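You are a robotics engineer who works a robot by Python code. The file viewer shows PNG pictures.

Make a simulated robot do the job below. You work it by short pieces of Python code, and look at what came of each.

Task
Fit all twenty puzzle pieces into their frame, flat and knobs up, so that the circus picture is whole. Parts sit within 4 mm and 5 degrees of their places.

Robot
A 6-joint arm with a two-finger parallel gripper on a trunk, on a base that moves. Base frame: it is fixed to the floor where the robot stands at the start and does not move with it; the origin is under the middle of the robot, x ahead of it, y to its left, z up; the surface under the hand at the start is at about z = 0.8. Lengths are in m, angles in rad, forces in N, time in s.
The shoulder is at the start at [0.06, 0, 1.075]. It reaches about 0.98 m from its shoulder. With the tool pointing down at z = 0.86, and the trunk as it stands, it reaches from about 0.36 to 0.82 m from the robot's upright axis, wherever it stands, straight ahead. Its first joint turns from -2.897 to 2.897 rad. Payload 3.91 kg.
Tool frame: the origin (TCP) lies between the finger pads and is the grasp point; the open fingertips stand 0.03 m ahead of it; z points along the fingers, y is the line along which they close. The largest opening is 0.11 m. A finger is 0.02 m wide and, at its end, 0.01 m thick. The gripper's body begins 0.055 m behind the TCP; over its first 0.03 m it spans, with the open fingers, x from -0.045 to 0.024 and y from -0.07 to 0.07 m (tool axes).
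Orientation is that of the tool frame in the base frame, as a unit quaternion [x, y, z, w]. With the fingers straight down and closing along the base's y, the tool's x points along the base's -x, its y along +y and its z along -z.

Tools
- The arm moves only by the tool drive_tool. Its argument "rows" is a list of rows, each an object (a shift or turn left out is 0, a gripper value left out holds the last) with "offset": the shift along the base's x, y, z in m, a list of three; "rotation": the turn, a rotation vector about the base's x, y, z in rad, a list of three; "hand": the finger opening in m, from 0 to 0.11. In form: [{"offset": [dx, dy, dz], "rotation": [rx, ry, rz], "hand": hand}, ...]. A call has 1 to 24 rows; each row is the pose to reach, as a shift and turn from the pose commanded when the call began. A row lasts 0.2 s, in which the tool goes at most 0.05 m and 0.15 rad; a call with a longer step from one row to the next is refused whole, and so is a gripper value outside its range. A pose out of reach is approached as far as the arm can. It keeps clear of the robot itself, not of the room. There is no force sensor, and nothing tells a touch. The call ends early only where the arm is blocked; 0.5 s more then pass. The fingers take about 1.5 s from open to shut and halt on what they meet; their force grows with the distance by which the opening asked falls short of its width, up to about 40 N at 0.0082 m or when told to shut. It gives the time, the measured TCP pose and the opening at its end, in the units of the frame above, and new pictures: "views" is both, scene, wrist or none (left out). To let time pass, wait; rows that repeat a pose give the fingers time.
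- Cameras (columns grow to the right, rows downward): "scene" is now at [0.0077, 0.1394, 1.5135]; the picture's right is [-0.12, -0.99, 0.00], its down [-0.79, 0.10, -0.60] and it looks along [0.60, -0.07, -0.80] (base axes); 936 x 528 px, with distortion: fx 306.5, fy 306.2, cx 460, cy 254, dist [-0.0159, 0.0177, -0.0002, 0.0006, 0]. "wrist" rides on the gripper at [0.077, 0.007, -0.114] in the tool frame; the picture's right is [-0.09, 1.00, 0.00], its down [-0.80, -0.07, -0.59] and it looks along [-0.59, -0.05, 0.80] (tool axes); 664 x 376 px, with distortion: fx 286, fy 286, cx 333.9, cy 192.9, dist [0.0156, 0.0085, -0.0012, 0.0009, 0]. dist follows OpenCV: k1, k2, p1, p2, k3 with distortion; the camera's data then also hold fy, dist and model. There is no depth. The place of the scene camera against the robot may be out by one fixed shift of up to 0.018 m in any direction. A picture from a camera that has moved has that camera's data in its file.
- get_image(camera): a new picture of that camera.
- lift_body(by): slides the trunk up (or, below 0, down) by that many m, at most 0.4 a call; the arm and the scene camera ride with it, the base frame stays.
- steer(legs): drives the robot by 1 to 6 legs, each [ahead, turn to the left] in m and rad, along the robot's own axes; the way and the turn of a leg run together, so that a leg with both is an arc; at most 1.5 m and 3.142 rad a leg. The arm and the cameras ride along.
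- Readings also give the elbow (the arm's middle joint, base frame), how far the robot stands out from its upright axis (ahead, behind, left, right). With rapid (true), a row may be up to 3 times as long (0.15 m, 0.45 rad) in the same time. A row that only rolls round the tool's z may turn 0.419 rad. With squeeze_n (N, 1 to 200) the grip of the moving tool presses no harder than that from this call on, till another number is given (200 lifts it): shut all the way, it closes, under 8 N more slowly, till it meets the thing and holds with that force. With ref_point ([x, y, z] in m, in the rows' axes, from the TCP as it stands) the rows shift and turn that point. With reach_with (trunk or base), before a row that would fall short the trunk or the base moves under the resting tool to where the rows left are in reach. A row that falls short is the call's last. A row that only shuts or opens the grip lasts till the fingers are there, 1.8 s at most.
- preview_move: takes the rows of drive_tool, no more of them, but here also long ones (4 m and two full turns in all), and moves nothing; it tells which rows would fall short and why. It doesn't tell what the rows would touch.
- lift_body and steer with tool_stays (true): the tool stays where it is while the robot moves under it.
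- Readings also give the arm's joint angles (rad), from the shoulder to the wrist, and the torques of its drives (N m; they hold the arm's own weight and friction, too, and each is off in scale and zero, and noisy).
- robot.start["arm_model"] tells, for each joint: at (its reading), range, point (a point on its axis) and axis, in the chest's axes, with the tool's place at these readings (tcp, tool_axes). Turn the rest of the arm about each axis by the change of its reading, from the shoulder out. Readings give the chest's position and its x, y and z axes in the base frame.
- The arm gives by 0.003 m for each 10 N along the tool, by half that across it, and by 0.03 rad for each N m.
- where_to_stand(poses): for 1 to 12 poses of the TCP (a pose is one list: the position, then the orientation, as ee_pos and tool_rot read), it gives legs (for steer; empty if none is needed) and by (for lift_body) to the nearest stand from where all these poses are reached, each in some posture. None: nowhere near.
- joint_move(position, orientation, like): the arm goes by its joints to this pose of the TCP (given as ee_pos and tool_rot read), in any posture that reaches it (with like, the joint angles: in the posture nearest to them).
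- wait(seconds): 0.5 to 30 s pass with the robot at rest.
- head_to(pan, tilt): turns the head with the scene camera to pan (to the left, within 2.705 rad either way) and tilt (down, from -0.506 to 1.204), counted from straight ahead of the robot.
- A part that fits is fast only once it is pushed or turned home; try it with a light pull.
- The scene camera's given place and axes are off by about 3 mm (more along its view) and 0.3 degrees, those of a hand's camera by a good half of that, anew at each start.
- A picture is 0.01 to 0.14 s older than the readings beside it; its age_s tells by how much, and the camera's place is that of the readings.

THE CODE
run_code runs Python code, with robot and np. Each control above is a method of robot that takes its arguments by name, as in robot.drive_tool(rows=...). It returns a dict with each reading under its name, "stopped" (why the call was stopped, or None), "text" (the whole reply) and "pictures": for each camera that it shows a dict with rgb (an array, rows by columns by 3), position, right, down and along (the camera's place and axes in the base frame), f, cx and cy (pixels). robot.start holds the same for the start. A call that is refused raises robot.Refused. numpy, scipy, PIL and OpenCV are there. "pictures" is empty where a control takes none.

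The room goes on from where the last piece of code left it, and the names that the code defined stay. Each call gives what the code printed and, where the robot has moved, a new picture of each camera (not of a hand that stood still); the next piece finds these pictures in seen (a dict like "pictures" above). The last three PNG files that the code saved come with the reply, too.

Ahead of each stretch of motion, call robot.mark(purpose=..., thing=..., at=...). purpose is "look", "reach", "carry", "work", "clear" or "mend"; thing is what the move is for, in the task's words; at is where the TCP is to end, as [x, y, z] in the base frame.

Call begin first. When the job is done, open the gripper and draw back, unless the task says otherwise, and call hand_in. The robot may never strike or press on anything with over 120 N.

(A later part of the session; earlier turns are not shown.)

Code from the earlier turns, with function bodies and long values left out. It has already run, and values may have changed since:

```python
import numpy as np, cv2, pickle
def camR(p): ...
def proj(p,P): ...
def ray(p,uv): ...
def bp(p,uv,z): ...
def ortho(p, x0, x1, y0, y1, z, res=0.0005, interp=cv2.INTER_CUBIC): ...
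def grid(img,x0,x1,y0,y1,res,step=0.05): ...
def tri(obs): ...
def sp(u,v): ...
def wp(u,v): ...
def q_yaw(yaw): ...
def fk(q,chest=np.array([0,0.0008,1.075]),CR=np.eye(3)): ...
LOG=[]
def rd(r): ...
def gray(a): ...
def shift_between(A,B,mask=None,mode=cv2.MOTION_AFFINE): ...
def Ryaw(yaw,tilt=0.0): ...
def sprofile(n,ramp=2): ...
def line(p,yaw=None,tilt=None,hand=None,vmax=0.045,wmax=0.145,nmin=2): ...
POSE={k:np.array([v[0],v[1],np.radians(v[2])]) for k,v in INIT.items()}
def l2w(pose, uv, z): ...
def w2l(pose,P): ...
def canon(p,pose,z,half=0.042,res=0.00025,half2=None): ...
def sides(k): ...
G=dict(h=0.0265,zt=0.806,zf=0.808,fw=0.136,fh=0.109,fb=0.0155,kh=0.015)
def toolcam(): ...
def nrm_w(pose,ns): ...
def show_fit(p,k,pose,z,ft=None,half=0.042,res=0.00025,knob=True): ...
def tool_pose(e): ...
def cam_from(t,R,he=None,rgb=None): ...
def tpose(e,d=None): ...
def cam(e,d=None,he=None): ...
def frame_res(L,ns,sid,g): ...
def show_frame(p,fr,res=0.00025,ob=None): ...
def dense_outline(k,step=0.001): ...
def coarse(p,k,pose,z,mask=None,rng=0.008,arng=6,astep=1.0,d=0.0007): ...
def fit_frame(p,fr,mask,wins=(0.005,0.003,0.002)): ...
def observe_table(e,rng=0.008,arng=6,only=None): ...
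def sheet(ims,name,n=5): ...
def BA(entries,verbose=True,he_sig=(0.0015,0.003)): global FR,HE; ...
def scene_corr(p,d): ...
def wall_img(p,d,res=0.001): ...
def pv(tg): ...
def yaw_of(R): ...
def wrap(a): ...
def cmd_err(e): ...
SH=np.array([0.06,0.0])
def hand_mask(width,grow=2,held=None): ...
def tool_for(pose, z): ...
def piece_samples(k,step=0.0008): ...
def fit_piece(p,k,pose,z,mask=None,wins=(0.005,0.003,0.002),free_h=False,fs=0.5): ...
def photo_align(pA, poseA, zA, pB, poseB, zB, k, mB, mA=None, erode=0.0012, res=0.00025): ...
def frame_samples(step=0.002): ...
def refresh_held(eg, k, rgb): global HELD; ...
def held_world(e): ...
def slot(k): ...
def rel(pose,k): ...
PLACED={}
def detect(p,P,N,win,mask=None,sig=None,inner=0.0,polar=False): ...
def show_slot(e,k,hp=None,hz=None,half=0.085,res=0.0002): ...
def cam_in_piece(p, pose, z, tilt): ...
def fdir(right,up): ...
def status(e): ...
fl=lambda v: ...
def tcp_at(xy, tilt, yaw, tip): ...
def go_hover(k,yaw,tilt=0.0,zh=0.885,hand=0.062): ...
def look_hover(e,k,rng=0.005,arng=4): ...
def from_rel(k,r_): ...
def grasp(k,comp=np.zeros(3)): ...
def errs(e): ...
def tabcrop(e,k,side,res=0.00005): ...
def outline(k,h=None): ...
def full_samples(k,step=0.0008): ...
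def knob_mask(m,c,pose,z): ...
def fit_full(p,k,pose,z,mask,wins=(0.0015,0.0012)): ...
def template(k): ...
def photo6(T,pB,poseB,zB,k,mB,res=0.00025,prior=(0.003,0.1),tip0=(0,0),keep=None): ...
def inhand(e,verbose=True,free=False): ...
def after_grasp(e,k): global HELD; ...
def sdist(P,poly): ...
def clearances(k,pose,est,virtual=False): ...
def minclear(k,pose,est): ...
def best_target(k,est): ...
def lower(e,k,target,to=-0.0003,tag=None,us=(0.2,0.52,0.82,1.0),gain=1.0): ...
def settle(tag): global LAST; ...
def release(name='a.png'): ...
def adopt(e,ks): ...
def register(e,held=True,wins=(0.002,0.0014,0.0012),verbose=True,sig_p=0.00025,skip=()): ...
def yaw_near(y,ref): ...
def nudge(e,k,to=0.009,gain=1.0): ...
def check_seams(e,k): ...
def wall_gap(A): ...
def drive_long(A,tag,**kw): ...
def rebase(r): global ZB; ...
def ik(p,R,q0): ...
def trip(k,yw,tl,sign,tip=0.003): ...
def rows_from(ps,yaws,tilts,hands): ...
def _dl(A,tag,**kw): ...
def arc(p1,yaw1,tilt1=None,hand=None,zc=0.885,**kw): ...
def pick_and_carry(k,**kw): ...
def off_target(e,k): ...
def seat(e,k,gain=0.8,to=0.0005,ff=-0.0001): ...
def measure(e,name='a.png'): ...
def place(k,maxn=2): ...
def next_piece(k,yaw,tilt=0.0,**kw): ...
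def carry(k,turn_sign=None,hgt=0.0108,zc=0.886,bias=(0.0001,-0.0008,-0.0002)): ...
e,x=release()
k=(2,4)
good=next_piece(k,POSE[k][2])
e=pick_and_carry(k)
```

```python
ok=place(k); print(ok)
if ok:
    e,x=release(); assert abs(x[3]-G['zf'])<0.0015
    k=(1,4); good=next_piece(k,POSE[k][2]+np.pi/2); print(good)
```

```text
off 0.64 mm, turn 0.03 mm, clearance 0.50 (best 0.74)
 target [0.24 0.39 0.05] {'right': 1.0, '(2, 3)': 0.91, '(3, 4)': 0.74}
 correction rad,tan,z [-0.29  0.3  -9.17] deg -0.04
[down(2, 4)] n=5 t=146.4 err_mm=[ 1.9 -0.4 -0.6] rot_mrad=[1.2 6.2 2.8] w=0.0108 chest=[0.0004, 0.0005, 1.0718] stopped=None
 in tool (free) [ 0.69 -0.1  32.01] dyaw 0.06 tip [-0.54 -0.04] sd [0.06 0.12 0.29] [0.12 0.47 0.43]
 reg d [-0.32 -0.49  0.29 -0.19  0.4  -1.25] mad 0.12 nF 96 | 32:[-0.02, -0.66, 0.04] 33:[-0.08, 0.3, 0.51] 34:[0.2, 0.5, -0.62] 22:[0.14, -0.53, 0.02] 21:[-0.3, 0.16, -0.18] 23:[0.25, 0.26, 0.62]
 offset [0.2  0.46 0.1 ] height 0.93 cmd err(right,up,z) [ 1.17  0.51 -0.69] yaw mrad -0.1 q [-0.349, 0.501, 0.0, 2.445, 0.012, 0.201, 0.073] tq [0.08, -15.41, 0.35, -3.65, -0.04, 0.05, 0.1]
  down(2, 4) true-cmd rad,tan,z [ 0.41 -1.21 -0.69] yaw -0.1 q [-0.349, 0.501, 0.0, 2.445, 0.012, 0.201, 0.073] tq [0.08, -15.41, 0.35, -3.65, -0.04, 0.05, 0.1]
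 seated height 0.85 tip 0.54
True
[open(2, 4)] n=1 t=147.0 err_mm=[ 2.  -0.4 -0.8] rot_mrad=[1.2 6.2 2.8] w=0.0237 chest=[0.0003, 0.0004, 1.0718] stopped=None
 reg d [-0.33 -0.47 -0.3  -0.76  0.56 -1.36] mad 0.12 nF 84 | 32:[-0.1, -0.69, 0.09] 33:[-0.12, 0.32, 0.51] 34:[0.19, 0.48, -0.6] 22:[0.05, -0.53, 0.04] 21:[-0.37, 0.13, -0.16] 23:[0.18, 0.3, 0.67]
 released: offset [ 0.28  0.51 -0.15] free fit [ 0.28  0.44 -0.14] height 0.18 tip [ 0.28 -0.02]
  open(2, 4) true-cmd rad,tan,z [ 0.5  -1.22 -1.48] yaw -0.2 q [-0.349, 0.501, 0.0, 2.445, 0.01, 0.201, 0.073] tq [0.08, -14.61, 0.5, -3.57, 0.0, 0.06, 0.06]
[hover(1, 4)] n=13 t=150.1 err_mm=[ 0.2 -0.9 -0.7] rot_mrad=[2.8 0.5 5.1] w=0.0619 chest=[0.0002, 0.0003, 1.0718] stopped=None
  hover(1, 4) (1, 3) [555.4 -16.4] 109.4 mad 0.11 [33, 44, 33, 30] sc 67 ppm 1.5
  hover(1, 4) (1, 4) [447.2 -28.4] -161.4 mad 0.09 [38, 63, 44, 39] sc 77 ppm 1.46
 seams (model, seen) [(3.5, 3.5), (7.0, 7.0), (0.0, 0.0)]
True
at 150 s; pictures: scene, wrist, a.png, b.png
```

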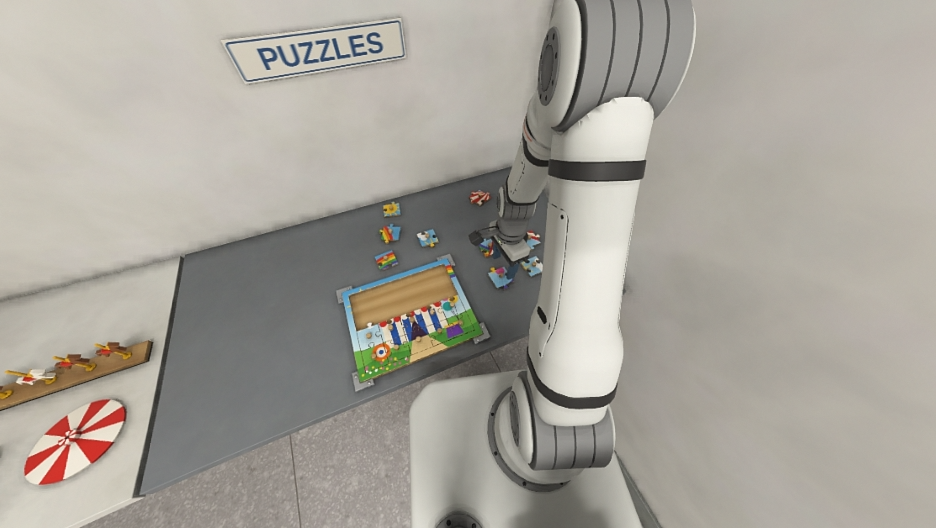

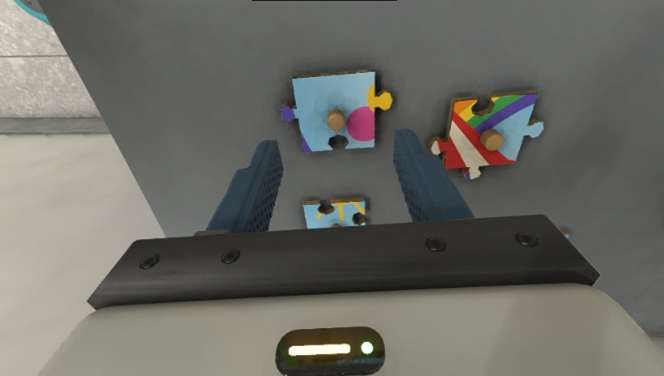

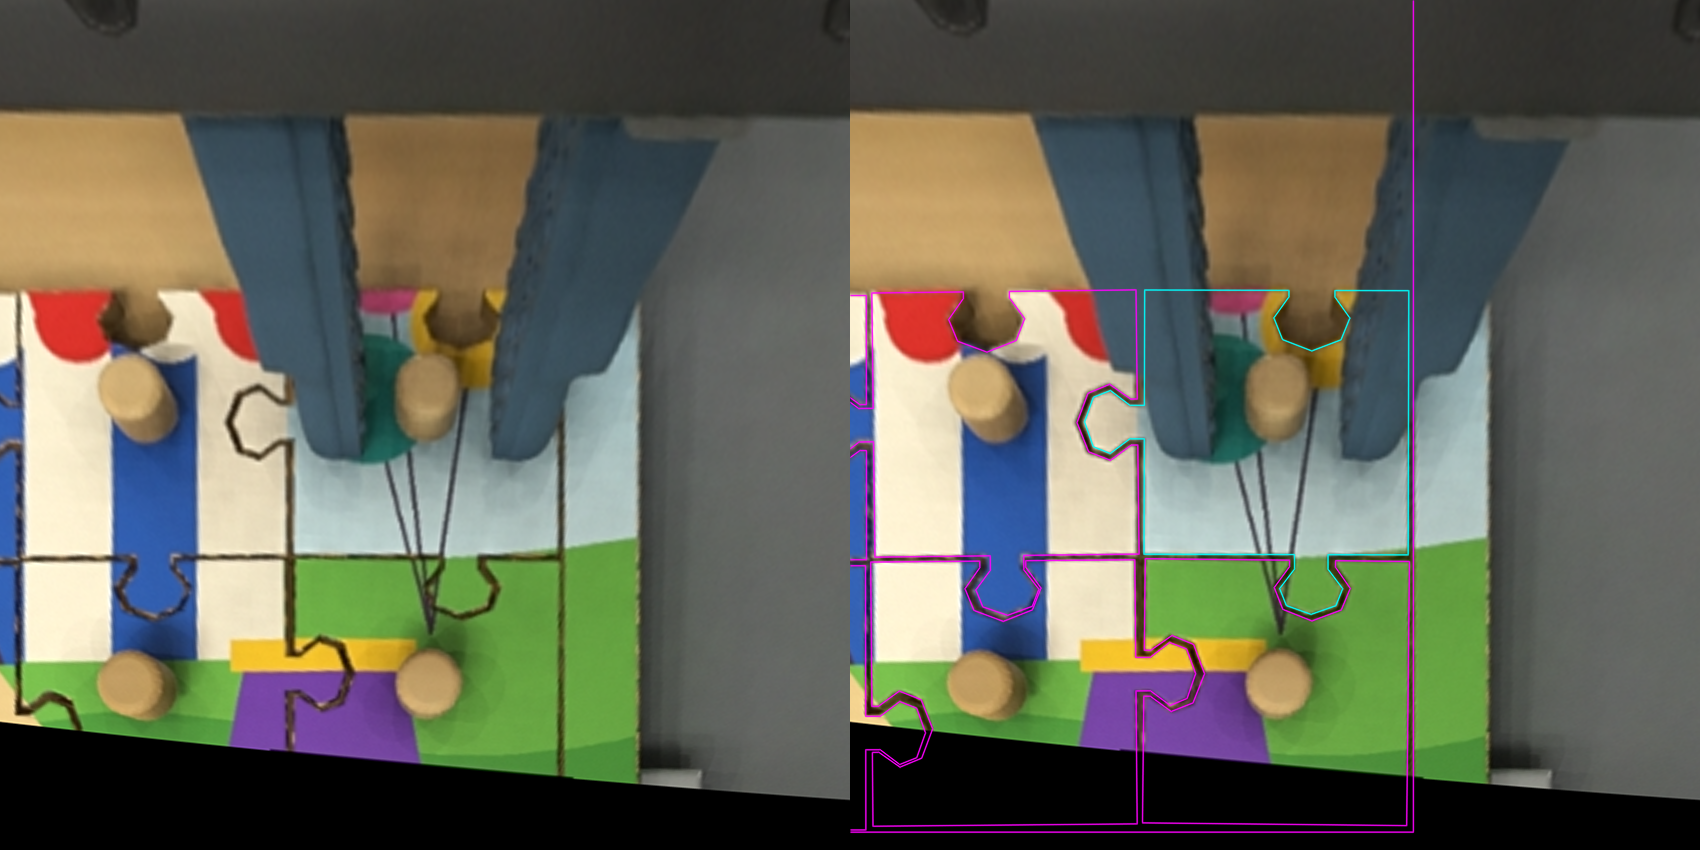

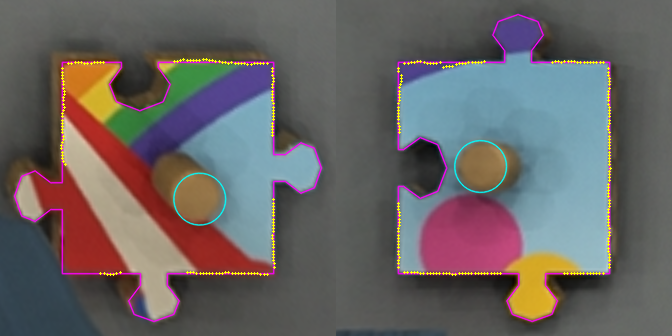

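```python
e=pick_and_carry(k,turn_sign=+1); print(off_target(e,k))
```

```text
[grasp(1, 4)] n=6 t=152.7 err_mm=[-0.8 -0.7  0.1] rot_mrad=[2.8 0.5 2.3] w=0.0108 chest=[0.0003, 0.0004, 1.0718] stopped=None
 in tool (free) [-0.48 -0.12 34.11] dyaw -0.12 tip [0.27 0.94] sd [0.08 0.13 0.27] [0.27 0.78 0.64]
 in tool [-0.5  -0.11 33.88] dyaw -0.0 tip [0.03 0.05] sd [0.06 0.1  0.21] [0.15 0.22 0.21]
 grasp: width 0.0108 moved [-0.98 -1.59] -0.03 z-zt -0.21
  grasp(1, 4) true-cmd rad,tan,z [-0.95 -1.2  -0.13] yaw 1.1 q [0.075, 0.56, 0.0, 2.29, 0.009, 0.291, 1.159] tq [-0.27, -16.48, -0.07, -4.01, -0.08, 0.0, 0.09]
[over(1, 4)-1] n=2 t=153.6 err_mm=[-0.2 -1.  -1.9] rot_mrad=[ 2.8  0.6 -3.3] w=0.0108 chest=[0.0007, 0.0004, 1.0717] stopped=None
[over(1, 4)] n=23 t=158.5 err_mm=[ 0.8 -1.2  1.2] rot_mrad=[ 4.8 -3.6 -1.5] w=0.0108 chest=[0.0005, 0.0004, 1.0718] stopped=None
[rest(1, 4)] t=159.0 err_mm=[ 0.7 -1.2  1.4] rot_mrad=[ 4.8 -3.6 -1.5]
 in tool (free) [-0.54 -0.15 34.19] dyaw -0.2 tip [0.46 0.94] sd [0.08 0.14 0.3 ] [0.3  0.82 0.72]
 reg d [ 0.71 -0.17 -0.32 -1.36  0.94  0.62] mad 0.11 nF 419 | 33:[-0.19, 0.11, 0.5] 34:[0.22, 0.31, -0.34] 23:[-0.14, 0.21, 0.43] 24:[0.11, 0.37, 0.02]
 offset [1.04 0.84 0.13] height 12.01 cmd err(right,up,z) [1.99 0.57 1.05] yaw mrad -0.9 q [-0.333, 0.515, 0.0, 2.297, 0.01, 0.325, -1.52] tq [0.0, -16.24, 0.39, -4.76, -0.07, -0.02, 0.11]
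 clearance {'right': 0.16, '(2, 4)': 0.08}
(np.float64(1.1889974655199447), np.float64(0.012177299437756695), 0.08, 0.93)
at 159 s; pictures: scene, wrist, a.png
```

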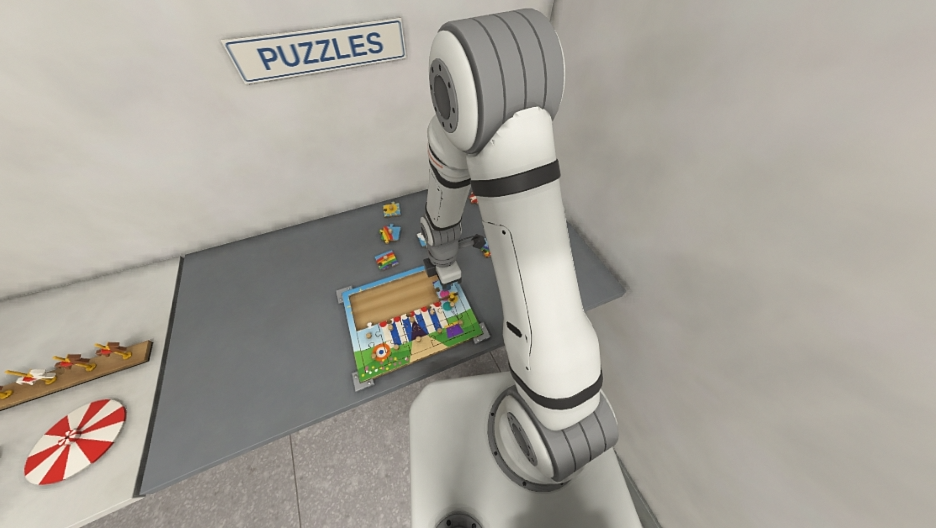

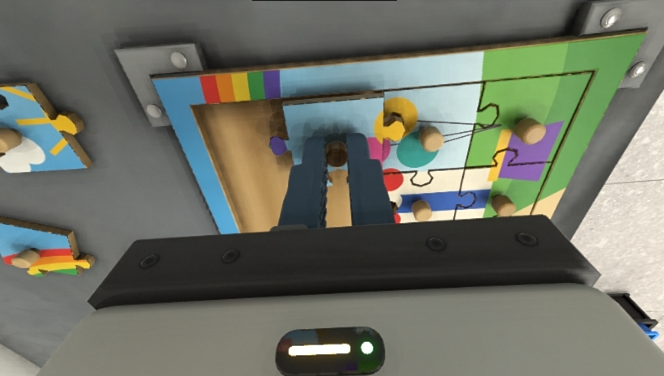

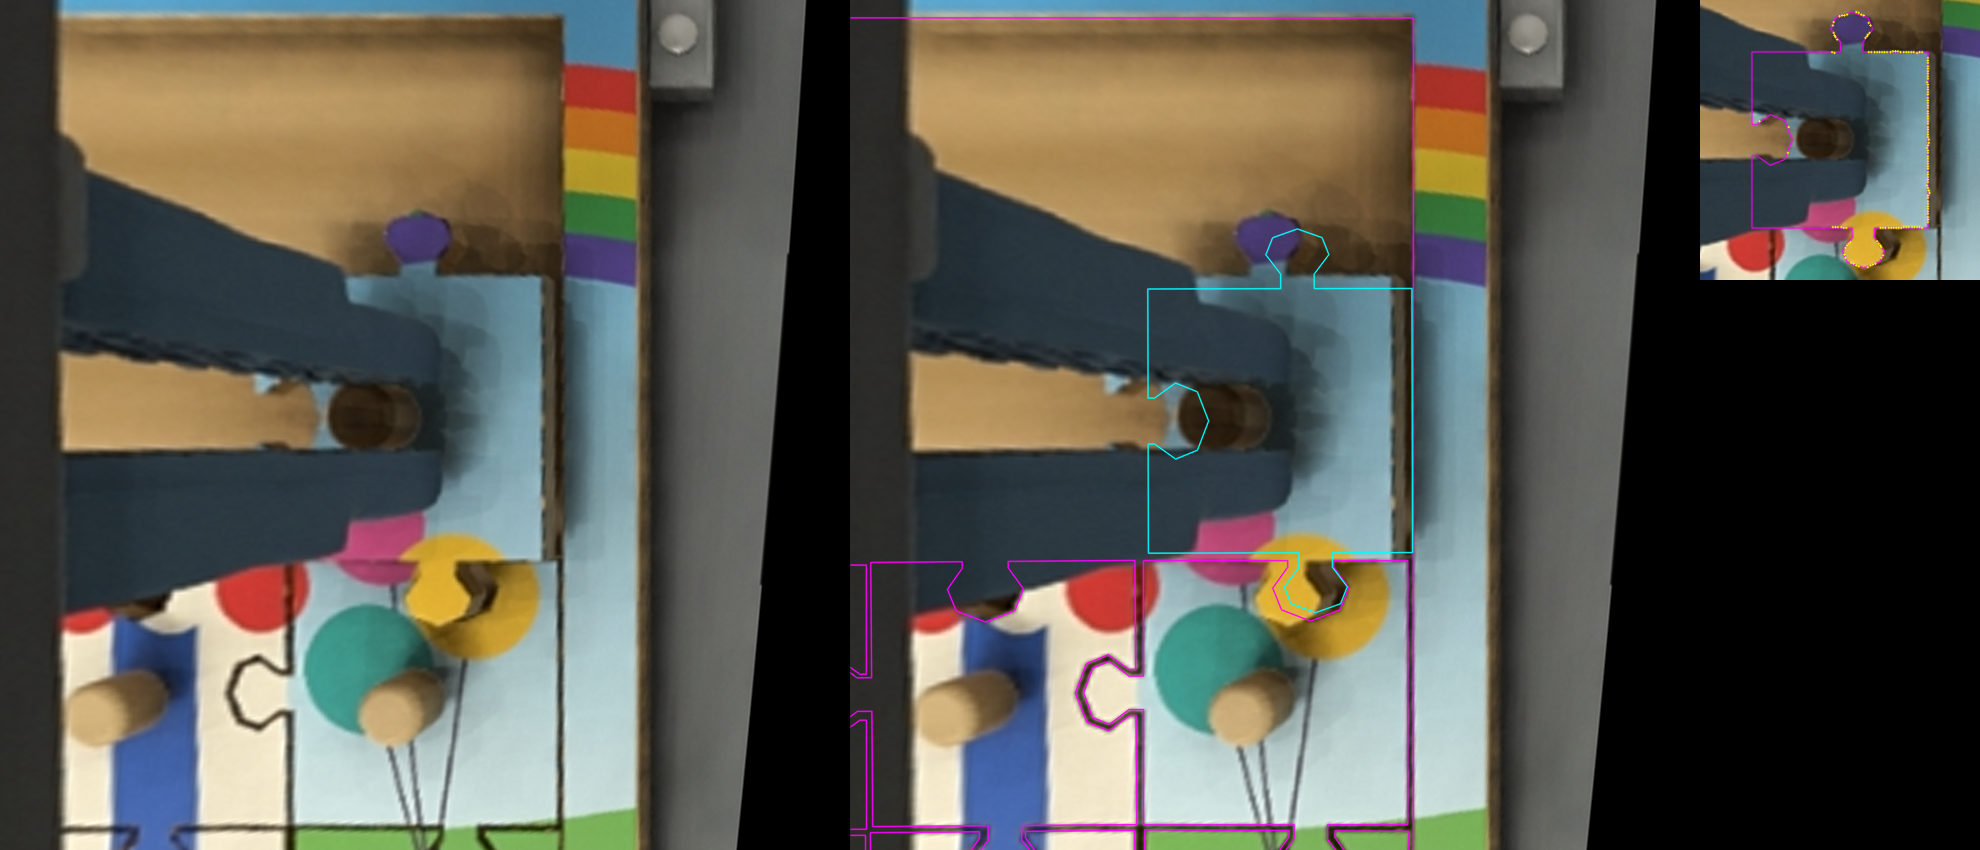

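```python
ok=place(k); print(ok)
if ok:
    e,x=release(); assert abs(x[3]-G['zf'])<0.0015
    k=(1,3); good=next_piece(k,POSE[k][2]); print(good)
```

```text
off 1.19 mm, turn 0.01 mm, clearance 0.08 (best 0.93)
 target [-0.02  0.29  0.15] {'right': 1.21, '(2, 4)': 0.93}
 correction rad,tan,z [-0.34  0.79 -2.31] deg 0.02
[near(1, 4)] n=2 t=159.7 err_mm=[ 1.4 -0.4  1. ] rot_mrad=[ 4.8 -3.6 -1.8] w=0.0108 chest=[0.0004, 0.0005, 1.0718] stopped=None
[rest2(1, 4)] t=160.2 err_mm=[ 1.3 -0.4  1.1] rot_mrad=[ 4.8 -3.6 -1.8]
 in tool (free) [-0.53 -0.15 34.14] dyaw -0.2 tip [0.4  0.77] sd [0.08 0.14 0.3 ] [0.31 0.83 0.73]
 reg d [ 0.1  -0.09 -0.2  -1.28  1.47  0.63] mad 0.1 nF 425 | 33:[-0.21, 0.04, 0.54] 34:[0.15, 0.25, -0.36] 23:[-0.24, 0.13, 0.37] 24:[0.09, 0.26, -0.0]
 offset [-1.    0.26  0.08] height 9.48 cmd err(right,up,z) [0.72 0.34 0.82] yaw mrad -1.9 q [-0.339, 0.522, 0.0, 2.299, 0.01, 0.318, -1.515] tq [0.04, -16.61, 0.34, -4.63, -0.04, 0.06, 0.03]
 off 0.98 mm, turn 0.03 mm, clearance 0.14 (best 0.98)
 target [-0.02  0.24  0.13] {'right': 1.22, '(2, 4)': 0.98}
 correction rad,tan,z [-0.06 -0.64  0.  ] deg 0.04
[near(1, 4)] n=2 t=160.7 err_mm=[-0.1 -0.6 -0.2] rot_mrad=[ 4.8 -3.6 -2.4] w=0.0108 chest=[0.0004, 0.0004, 1.0718] stopped=None
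[rest2(1, 4)] t=161.2 err_mm=[-0.1 -0.6 -0.2] rot_mrad=[ 4.8 -3.6 -2.4]
 in tool (free) [-0.53 -0.15 34.16] dyaw -0.2 tip [0.5  0.82] sd [0.08 0.14 0.3 ] [0.3  0.83 0.72]
 reg d [ 0.37  0.21  0.4  -0.86  1.54 -0.04] mad 0.11 nF 422 | 33:[-0.2, 0.02, 0.51] 34:[0.18, 0.22, -0.31] 23:[-0.23, 0.1, 0.35] 24:[0.09, 0.25, 0.02]
 offset [-0.06 -0.09  0.08] height 9.27 cmd err(right,up,z) [ 1.01 -0.01  0.6 ] yaw mrad -2.6 q [-0.337, 0.522, 0.0, 2.299, 0.01, 0.316, -1.517] tq [0.05, -16.29, 0.17, -4.39, 0.0, 0.0, 0.05]
 off 0.33 mm, turn 0.02 mm, clearance 0.66 (best 0.98)
 target [-0.03  0.24  0.12] {'right': 1.23, '(2, 4)': 0.98}
 correction rad,tan,z [ 0.14 -0.03 -8.77] deg 0.02
[down(1, 4)] n=5 t=162.6 err_mm=[ 1.6 -0.2  0.9] rot_mrad=[ 4.8 -3.6 -2.8] w=0.0108 chest=[0.0003, 0.0004, 1.0718] stopped=None
 in tool (free) [-0.47 -0.15 34.04] dyaw -0.15 tip [0.21 0.56] sd [0.08 0.14 0.3 ] [0.3  0.76 0.72]
 reg d [-0.46 -0.45  0.1  -0.43  1.77  0.33] mad 0.1 nF 377 | 33:[-0.15, 0.04, 0.47] 34:[0.18, 0.18, -0.35] 23:[-0.23, 0.06, 0.37] 24:[0.1, 0.22, 0.05]
 offset [-0.04  0.22  0.08] height 0.4 cmd err(right,up,z) [0.99 0.17 0.5 ] yaw mrad -3.0 q [-0.337, 0.546, 0.0, 2.297, 0.01, 0.295, -1.518] tq [-0.14, -16.12, 0.06, -4.75, -0.02, -0.01, 0.05]
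  down(1, 4) true-cmd rad,tan,z [ 0.1 -1.   0.5] yaw -3.0 q [-0.337, 0.546, 0.0, 2.297, 0.01, 0.295, -1.518] tq [-0.14, -16.12, 0.06, -4.75, -0.02, -0.01, 0.05]
 seated height 0.34 tip 0.59
True
[open(1, 4)] n=1 t=163.4 err_mm=[1.9 0.2 0.7] rot_mrad=[-5.6 -0.8 -2.8] w=0.0239 chest=[0.0004, 0.0005, 1.0718] stopped=None
 reg d [-0.37 -0.04  0.09 -0.91  1.51 -0.03] mad 0.11 nF 376 | 33:[-0.19, 0.02, 0.45] 34:[0.17, 0.19, -0.3] 23:[-0.23, 0.03, 0.38] 24:[0.08, 0.2, 0.05]
 released: offset [ 0.05  0.49 -0.02] free fit [ 0.08  0.49 -0.04] height 0.04 tip [-0.28 -0.16]
  open(1, 4) true-cmd rad,tan,z [ 0.53 -0.73  0.09] yaw -2.9 q [-0.342, 0.548, 0.0, 2.293, -0.016, 0.3, -1.487] tq [0.28, -16.4, 0.35, -4.31, 0.01, 0.05, 0.07]
[hover(1, 3)] n=9 t=165.6 err_mm=[-1.4  1.3  0.6] rot_mrad=[-1.2 -1.6 -0.3] w=0.062 chest=[0.0003, 0.0004, 1.0718] stopped=None
  hover(1, 3) (1, 3) [555.  -16.1] 109.1 mad 0.1 [39, 44, 43, 43] sc 74 ppm 1.43
 seams (model, seen) [(-7.0, -7.0), (0.0, 0.0), (-3.5, -3.5), (-7.0, -7.0)]
True
at 166 s; pictures: scene, wrist, a.png, b.png
```

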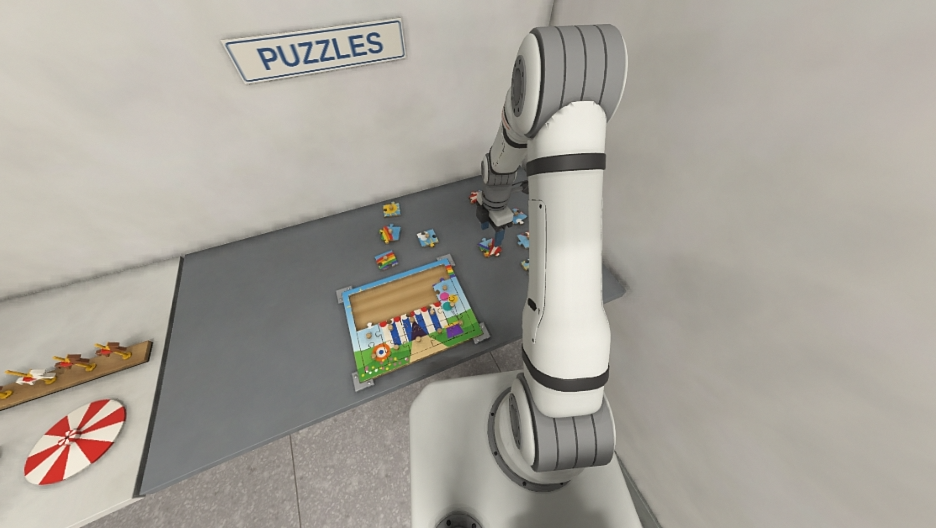

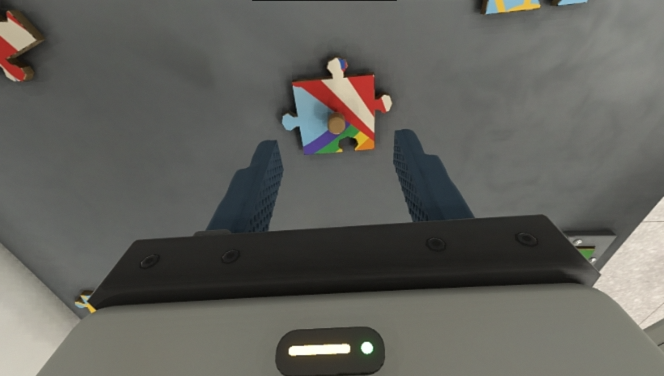

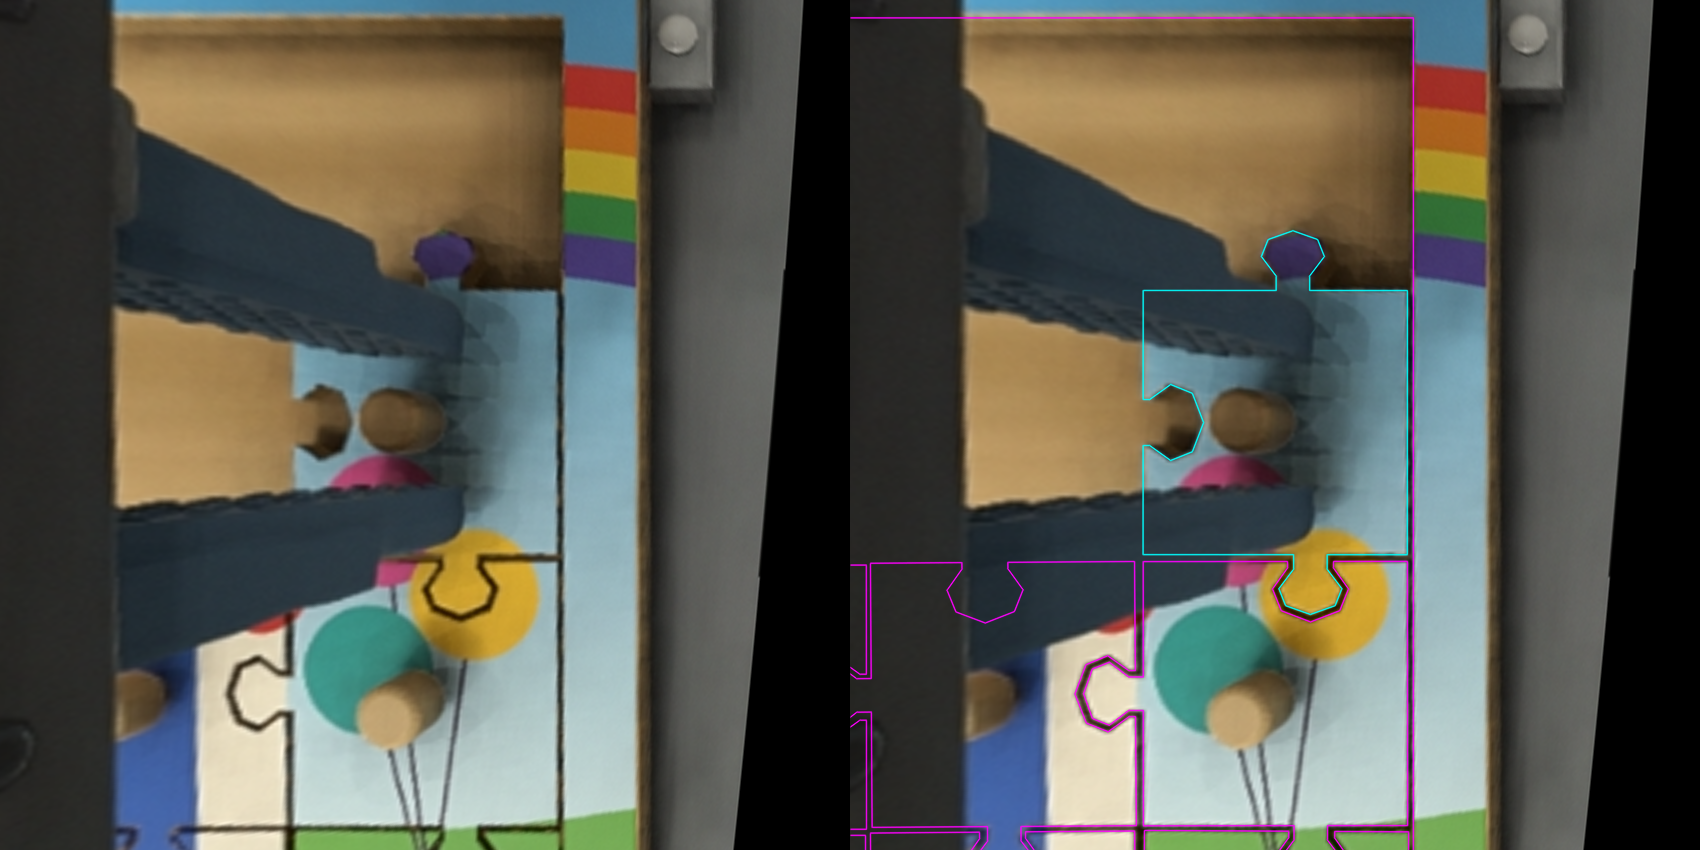

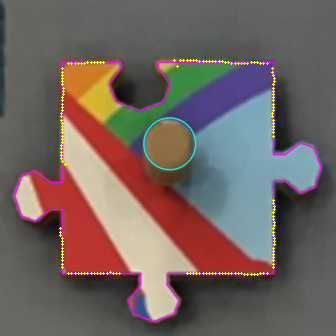

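```python
for e_ in LOG:
    if e_['tag'].startswith(('rest','down','grasp')) and 'reg' in e_:
        ce=cmd_err(e_); c=e_['cmd']['p']; rad=(c[:2]-SH)/np.linalg.norm(c[:2]-SH); tan=np.array([-rad[1],rad[0]])
        rr=np.array(e_['r']['ee_pos'])-c
        print(e_['tag'].ljust(14),'true',np.round([ce[0][:2]@rad*1e3,ce[0][:2]@tan*1e3,ce[0][2]*1e3],2),'read',np.round([rr[:2]@rad*1e3,rr[:2]@tan*1e3,rr[2]*1e3],2),'yaw',round(np.degrees(e_['cmd']['yaw'])))
```

```text
down(3, 0)     true [ 0.61 -0.91  2.66] read [ 0.85 -1.71  2.35] yaw 18
grasp(3, 1)    true [-0.58 -0.56 -2.21] read [ 0.31  0.12 -1.65] yaw -151
rest(3,1)      true [ 0.16 -0.91 -0.26] read [ 0.31 -1.77 -1.02] yaw 16
down(3, 1)     true [ 0.6  -1.14 -0.03] read [-0.04  0.05 -0.87] yaw 15
rest(3, 2)     true [-0.95  0.09  0.54] read [-0.47  0.94  1.59] yaw 15
rest2(3, 2)    true [-0.58 -0.26  0.17] read [-0.44 -0.3   0.98] yaw 15
down(3, 2)     true [-0.51  0.04  0.59] read [0.1  0.92 0.3 ] yaw 15
rest(3, 3)     true [-0.38 -0.46 -0.07] read [-1.23 -0.67 -0.53] yaw 15
down(3, 3)     true [ 0.47 -1.32  0.8 ] read [-0.14 -0.91 -0.26] yaw 16
rest(3, 4)     true [-0.16 -1.17 -1.02] read [-0.41 -1.13 -0.85] yaw 19
down(3, 4)     true [ 0.73 -0.83  0.87] read [0.38 0.01 0.91] yaw 18
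rest3(3, 4)    true [ 0.79 -0.6   0.37] read [0.32 0.14 0.91] yaw 18
rest(2, 2)     true [-0.55 -1.02  0.55] read [-0.47 -0.47  1.1 ] yaw 196
rest2(2, 2)    true [ 0.07 -1.29 -1.39] read [-0.29 -1.08 -1.62] yaw 195
down(2, 2)     true [ 0.2  -1.83 -0.45] read [-0.01 -1.64  0.07] yaw 195
rest(2, 1)     true [-0.77 -0.48 -1.73] read [-0.54 -0.22 -2.28] yaw 104
rest2(2, 1)    true [-1.32 -0.88 -1.89] read [-1.48  0.34 -2.18] yaw 103
down(2, 1)     true [-0.71 -0.58 -0.99] read [-0.71 -1.02 -2.23] yaw 103
rest(2, 3)     true [ 0.81 -1.13  0.41] read [ 0.25 -1.09  0.95] yaw -87
rest2(2, 3)    true [ 0.15 -0.47  0.19] read [-0.09 -0.54  0.92] yaw -87
rest2(2, 3)    true [ 0.85 -0.54  0.01] read [ 0.81 -1.27  0.42] yaw -87
down(2, 3)     true [ 0.49 -0.29 -0.17] read [-0.34  0.27  0.03] yaw -87
rest(2, 0)     true [ 1.63 -1.93  0.02] read [ 1.06 -1.76  0.8 ] yaw -74
rest2(2, 0)    true [ 0.9  -2.56 -0.34] read [ 1.98 -2.21 -0.12] yaw -74
rest2(2, 0)    true [ 0.19 -2.33 -0.58] read [ 0.2  -1.12  0.08] yaw -74
down(2, 0)     true [-0.03 -1.4   0.08] read [ 0.4  -1.42 -0.07] yaw -74
rest(2, 4)     true [ 0.44 -1.47 -1.12] read [ 0.2  -2.67 -1.61] yaw 15
down(2, 4)     true [ 0.41 -1.21 -0.69] read [ 1.63 -1.04 -0.65] yaw 15
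rest(1, 4)     true [ 0.43 -2.02  1.05] read [ 0.23 -1.34  1.44] yaw 106
rest2(1, 4)    true [ 0.28 -0.74  0.82] read [ 1.04 -0.81  1.14] yaw 106
rest2(1, 4)    true [-0.08 -1.01  0.6 ] read [-0.3  -0.51 -0.16] yaw 106
down(1, 4)     true [ 0.1 -1.   0.5] read [ 1.48 -0.74  0.91] yaw 106
at 166 s; pictures: none, as the robot has not moved
```

```python
BR=(0.0003,-0.0014,-0.0002)
e=pick_and_carry(k,bias=BR); print(off_target(e,k))
```

```text
[grasp(1, 3)] n=6 t=168.4 err_mm=[ 2.6 -1.5  1.4] rot_mrad=[0.7 4.4 1.3] w=0.011 chest=[0.0005, 0.0004, 1.0718] stopped=None
 in tool (free) [-0.8  -0.27 34.56] dyaw 0.03 tip [-0.16 -0.09] sd [0.06 0.1  0.23] [0.11 0.33 0.32]
 in tool [-0.8  -0.27 34.58] dyaw 0.0 tip [-0.05 -0.03] sd [0.06 0.09 0.21] [0.09 0.19 0.19]
 grasp: width 0.011 moved [ 1.42 -0.6 ] 0.06 z-zt 0.04
  grasp(1, 3) true-cmd rad,tan,z [ 1.64 -1.37  0.82] yaw 0.7 q [0.033, 0.7, 0.0, 1.937, -0.003, 0.51, -1.936] tq [-0.06, -20.74, 0.24, -5.79, 0.03, 0.02, -0.01]
[over(1, 3)] n=15 t=172.0 err_mm=[ 0.8 -3.6 -0.2] rot_mrad=[5.4 4.8 0.4] w=0.011 chest=[0.0004, 0.0005, 1.0718] stopped=None
[rest(1, 3)] t=172.5 err_mm=[ 0.7 -3.6  0. ] rot_mrad=[5.4 4.8 0.4]
 in tool (free) [-1.05 -0.18 34.87] dyaw 0.08 tip [-0.14 -0.07] sd [0.06 0.09 0.2 ] [0.08 0.28 0.26]
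 reg d [ 0.24  1.43  0.19 -2.13  0.29  0.1 ] mad 0.1 nF 211 | 22:[0.07, -0.53, 0.06] 21:[-0.39, -0.07, -0.1] 23:[-0.15, 0.12, 0.38] 20:[-0.56, -0.65, 0.3] 24:[0.09, 0.26, -0.02] 14:[0.02, 0.67, -0.0]
 offset [ 0.39 -0.47  0.21] height 11.14 cmd err(right,up,z) [ 1.85 -0.1   0.26] yaw mrad 1.4 q [-0.475, 0.525, 0.0, 2.276, 0.01, 0.342, 0.19] tq [-0.19, -16.38, 0.12, -4.7, 0.03, 0.04, 0.05]
 clearance {'(1, 4)': 0.1, '(2, 3)': 0.16}
(np.float64(0.9224700582185865), np.float64(0.010208285628170444), 0.1, 0.76)
at 173 s; pictures: scene, wrist, a.png
```

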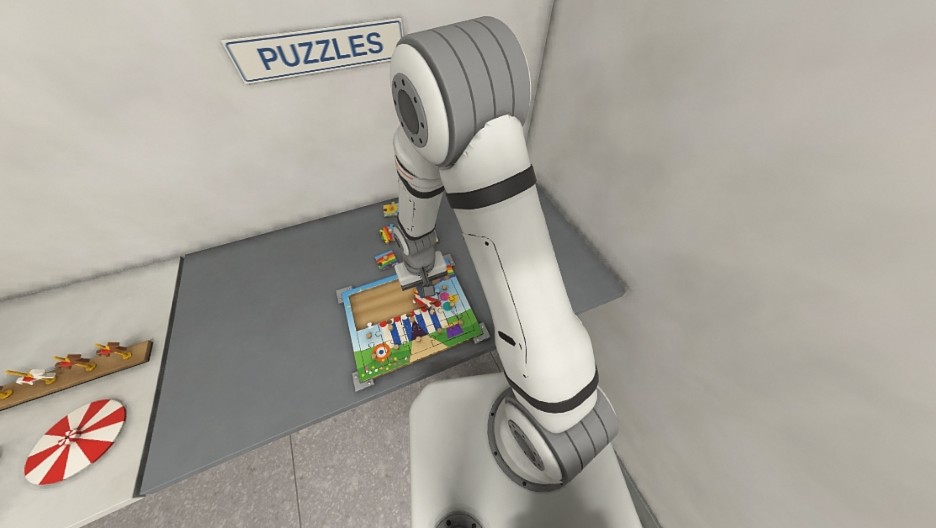

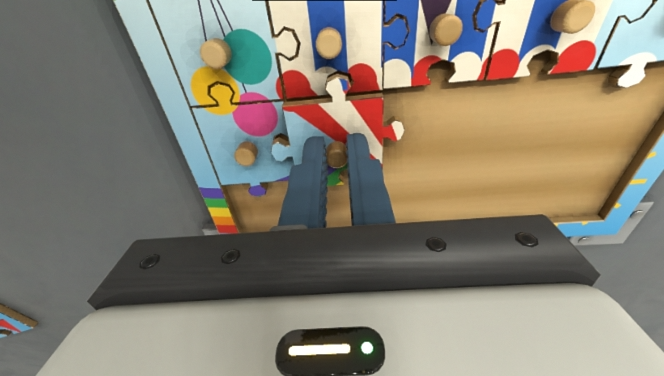

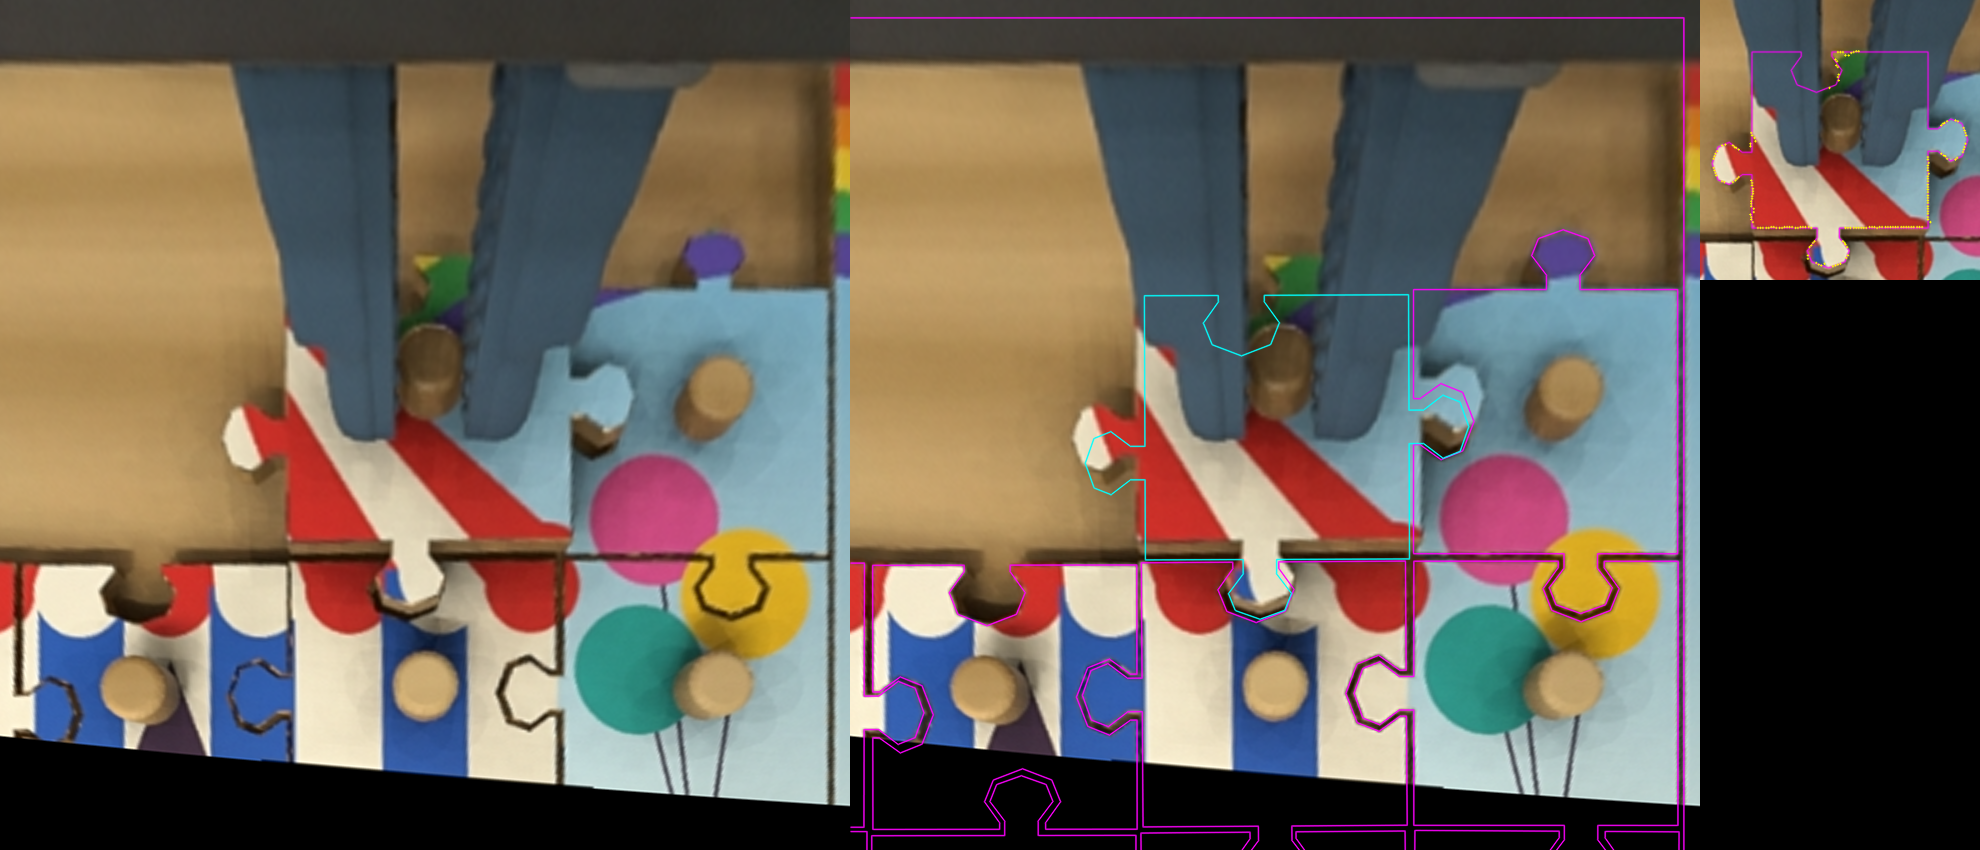

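```python
e,ok=seat(LOG[-1],k,gain=0.65,ff=-0.00005); print(ok)
if ok:
    e,x=release(); assert abs(x[3]-G['zf'])<0.0015
    k=(1,2); good=next_piece(k,POSE[k][2]); print(good)
```

```text
target [-0.17  0.26  0.23] {'(1, 4)': 0.76, '(2, 3)': 0.9}
 correction rad,tan,z [  0.49   0.26 -10.64] deg 0.01
[down(1, 3)] n=5 t=173.8 err_mm=[ 1.  -0.3  0.1] rot_mrad=[5.4 4.8 0.2] w=0.011 chest=[0.0004, 0.0004, 1.0718] stopped=None
 in tool (free) [-0.85 -0.25 34.53] dyaw 0.01 tip [-0.1  -0.31] sd [0.06 0.09 0.2 ] [0.08 0.29 0.26]
 reg d [-0.42 -0.22  0.18 -2.07  0.4   1.51] mad 0.1 nF 186 | 22:[-0.01, -0.51, 0.17] 21:[-0.39, -0.11, -0.08] 23:[-0.34, 0.07, 0.58] 24:[0.15, 0.37, 0.01] 14:[-0.44, 0.53, 0.45]
 offset [-0.9   0.22  0.24] height 0.13 cmd err(right,up,z) [ 0.89  0.18 -0.11] yaw mrad 1.8 q [-0.478, 0.555, 0.0, 2.272, 0.012, 0.318, 0.194] tq [-0.49, -15.89, 0.04, -4.81, 0.02, -0.05, 0.1]
  down(1, 3) true-cmd rad,tan,z [-0.01 -0.91 -0.11] yaw 1.8 q [-0.478, 0.555, 0.0, 2.272, 0.012, 0.318, 0.194] tq [-0.49, -15.89, 0.04, -4.81, 0.02, -0.05, 0.1]
 seated height 0.22 tip 0.33
True
[open(1, 3)] n=1 t=174.8 err_mm=[ 1.   0.  -0.2] rot_mrad=[5.4 4.8 0.2] w=0.0237 chest=[0.0003, 0.0004, 1.0718] stopped=None
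 reg d [-0.41  0.07  0.2  -1.85  0.35  1.48] mad 0.1 nF 185 | 22:[-0.05, -0.51, 0.2] 21:[-0.39, -0.13, -0.06] 23:[-0.36, 0.06, 0.61] 24:[0.15, 0.39, 0.06] 14:[-0.53, 0.63, 0.32]
 released: offset [-1.41  0.33  0.28] free fit [-1.39  0.25  0.25] height 0.21 tip [-0.04 -0.16]
  open(1, 3) true-cmd rad,tan,z [ 0.26 -0.42 -0.35] yaw 1.8 q [-0.478, 0.555, 0.0, 2.271, 0.01, 0.316, 0.194] tq [0.12, -16.5, 0.42, -4.61, -0.02, 0.09, 0.1]
 wall gaps mm 28 160
[hover(1, 2)] n=14 t=178.1 err_mm=[-1.4 -1.5 -0.1] rot_mrad=[ 1.8 -0.9  4. ] w=0.0617 chest=[0.0005, 0.0004, 1.0718] stopped=None
  hover(1, 2) (0, 2) [ 673.9 -124.8] 122.2 mad 0.08 [62, 40, 34, 44] sc 79 ppm 1.38
  hover(1, 2) (1, 2) [773.8 -23.1] -52.4 mad 0.07 [41, 37, 40, 44] sc 73 ppm 1.41
 seams (model, seen) [(7.0, 7.0), (-7.0, -7.0), (-3.5, -3.5), (0.0, 0.0)]
True
at 178 s; pictures: scene, wrist, a.png, b.png
```

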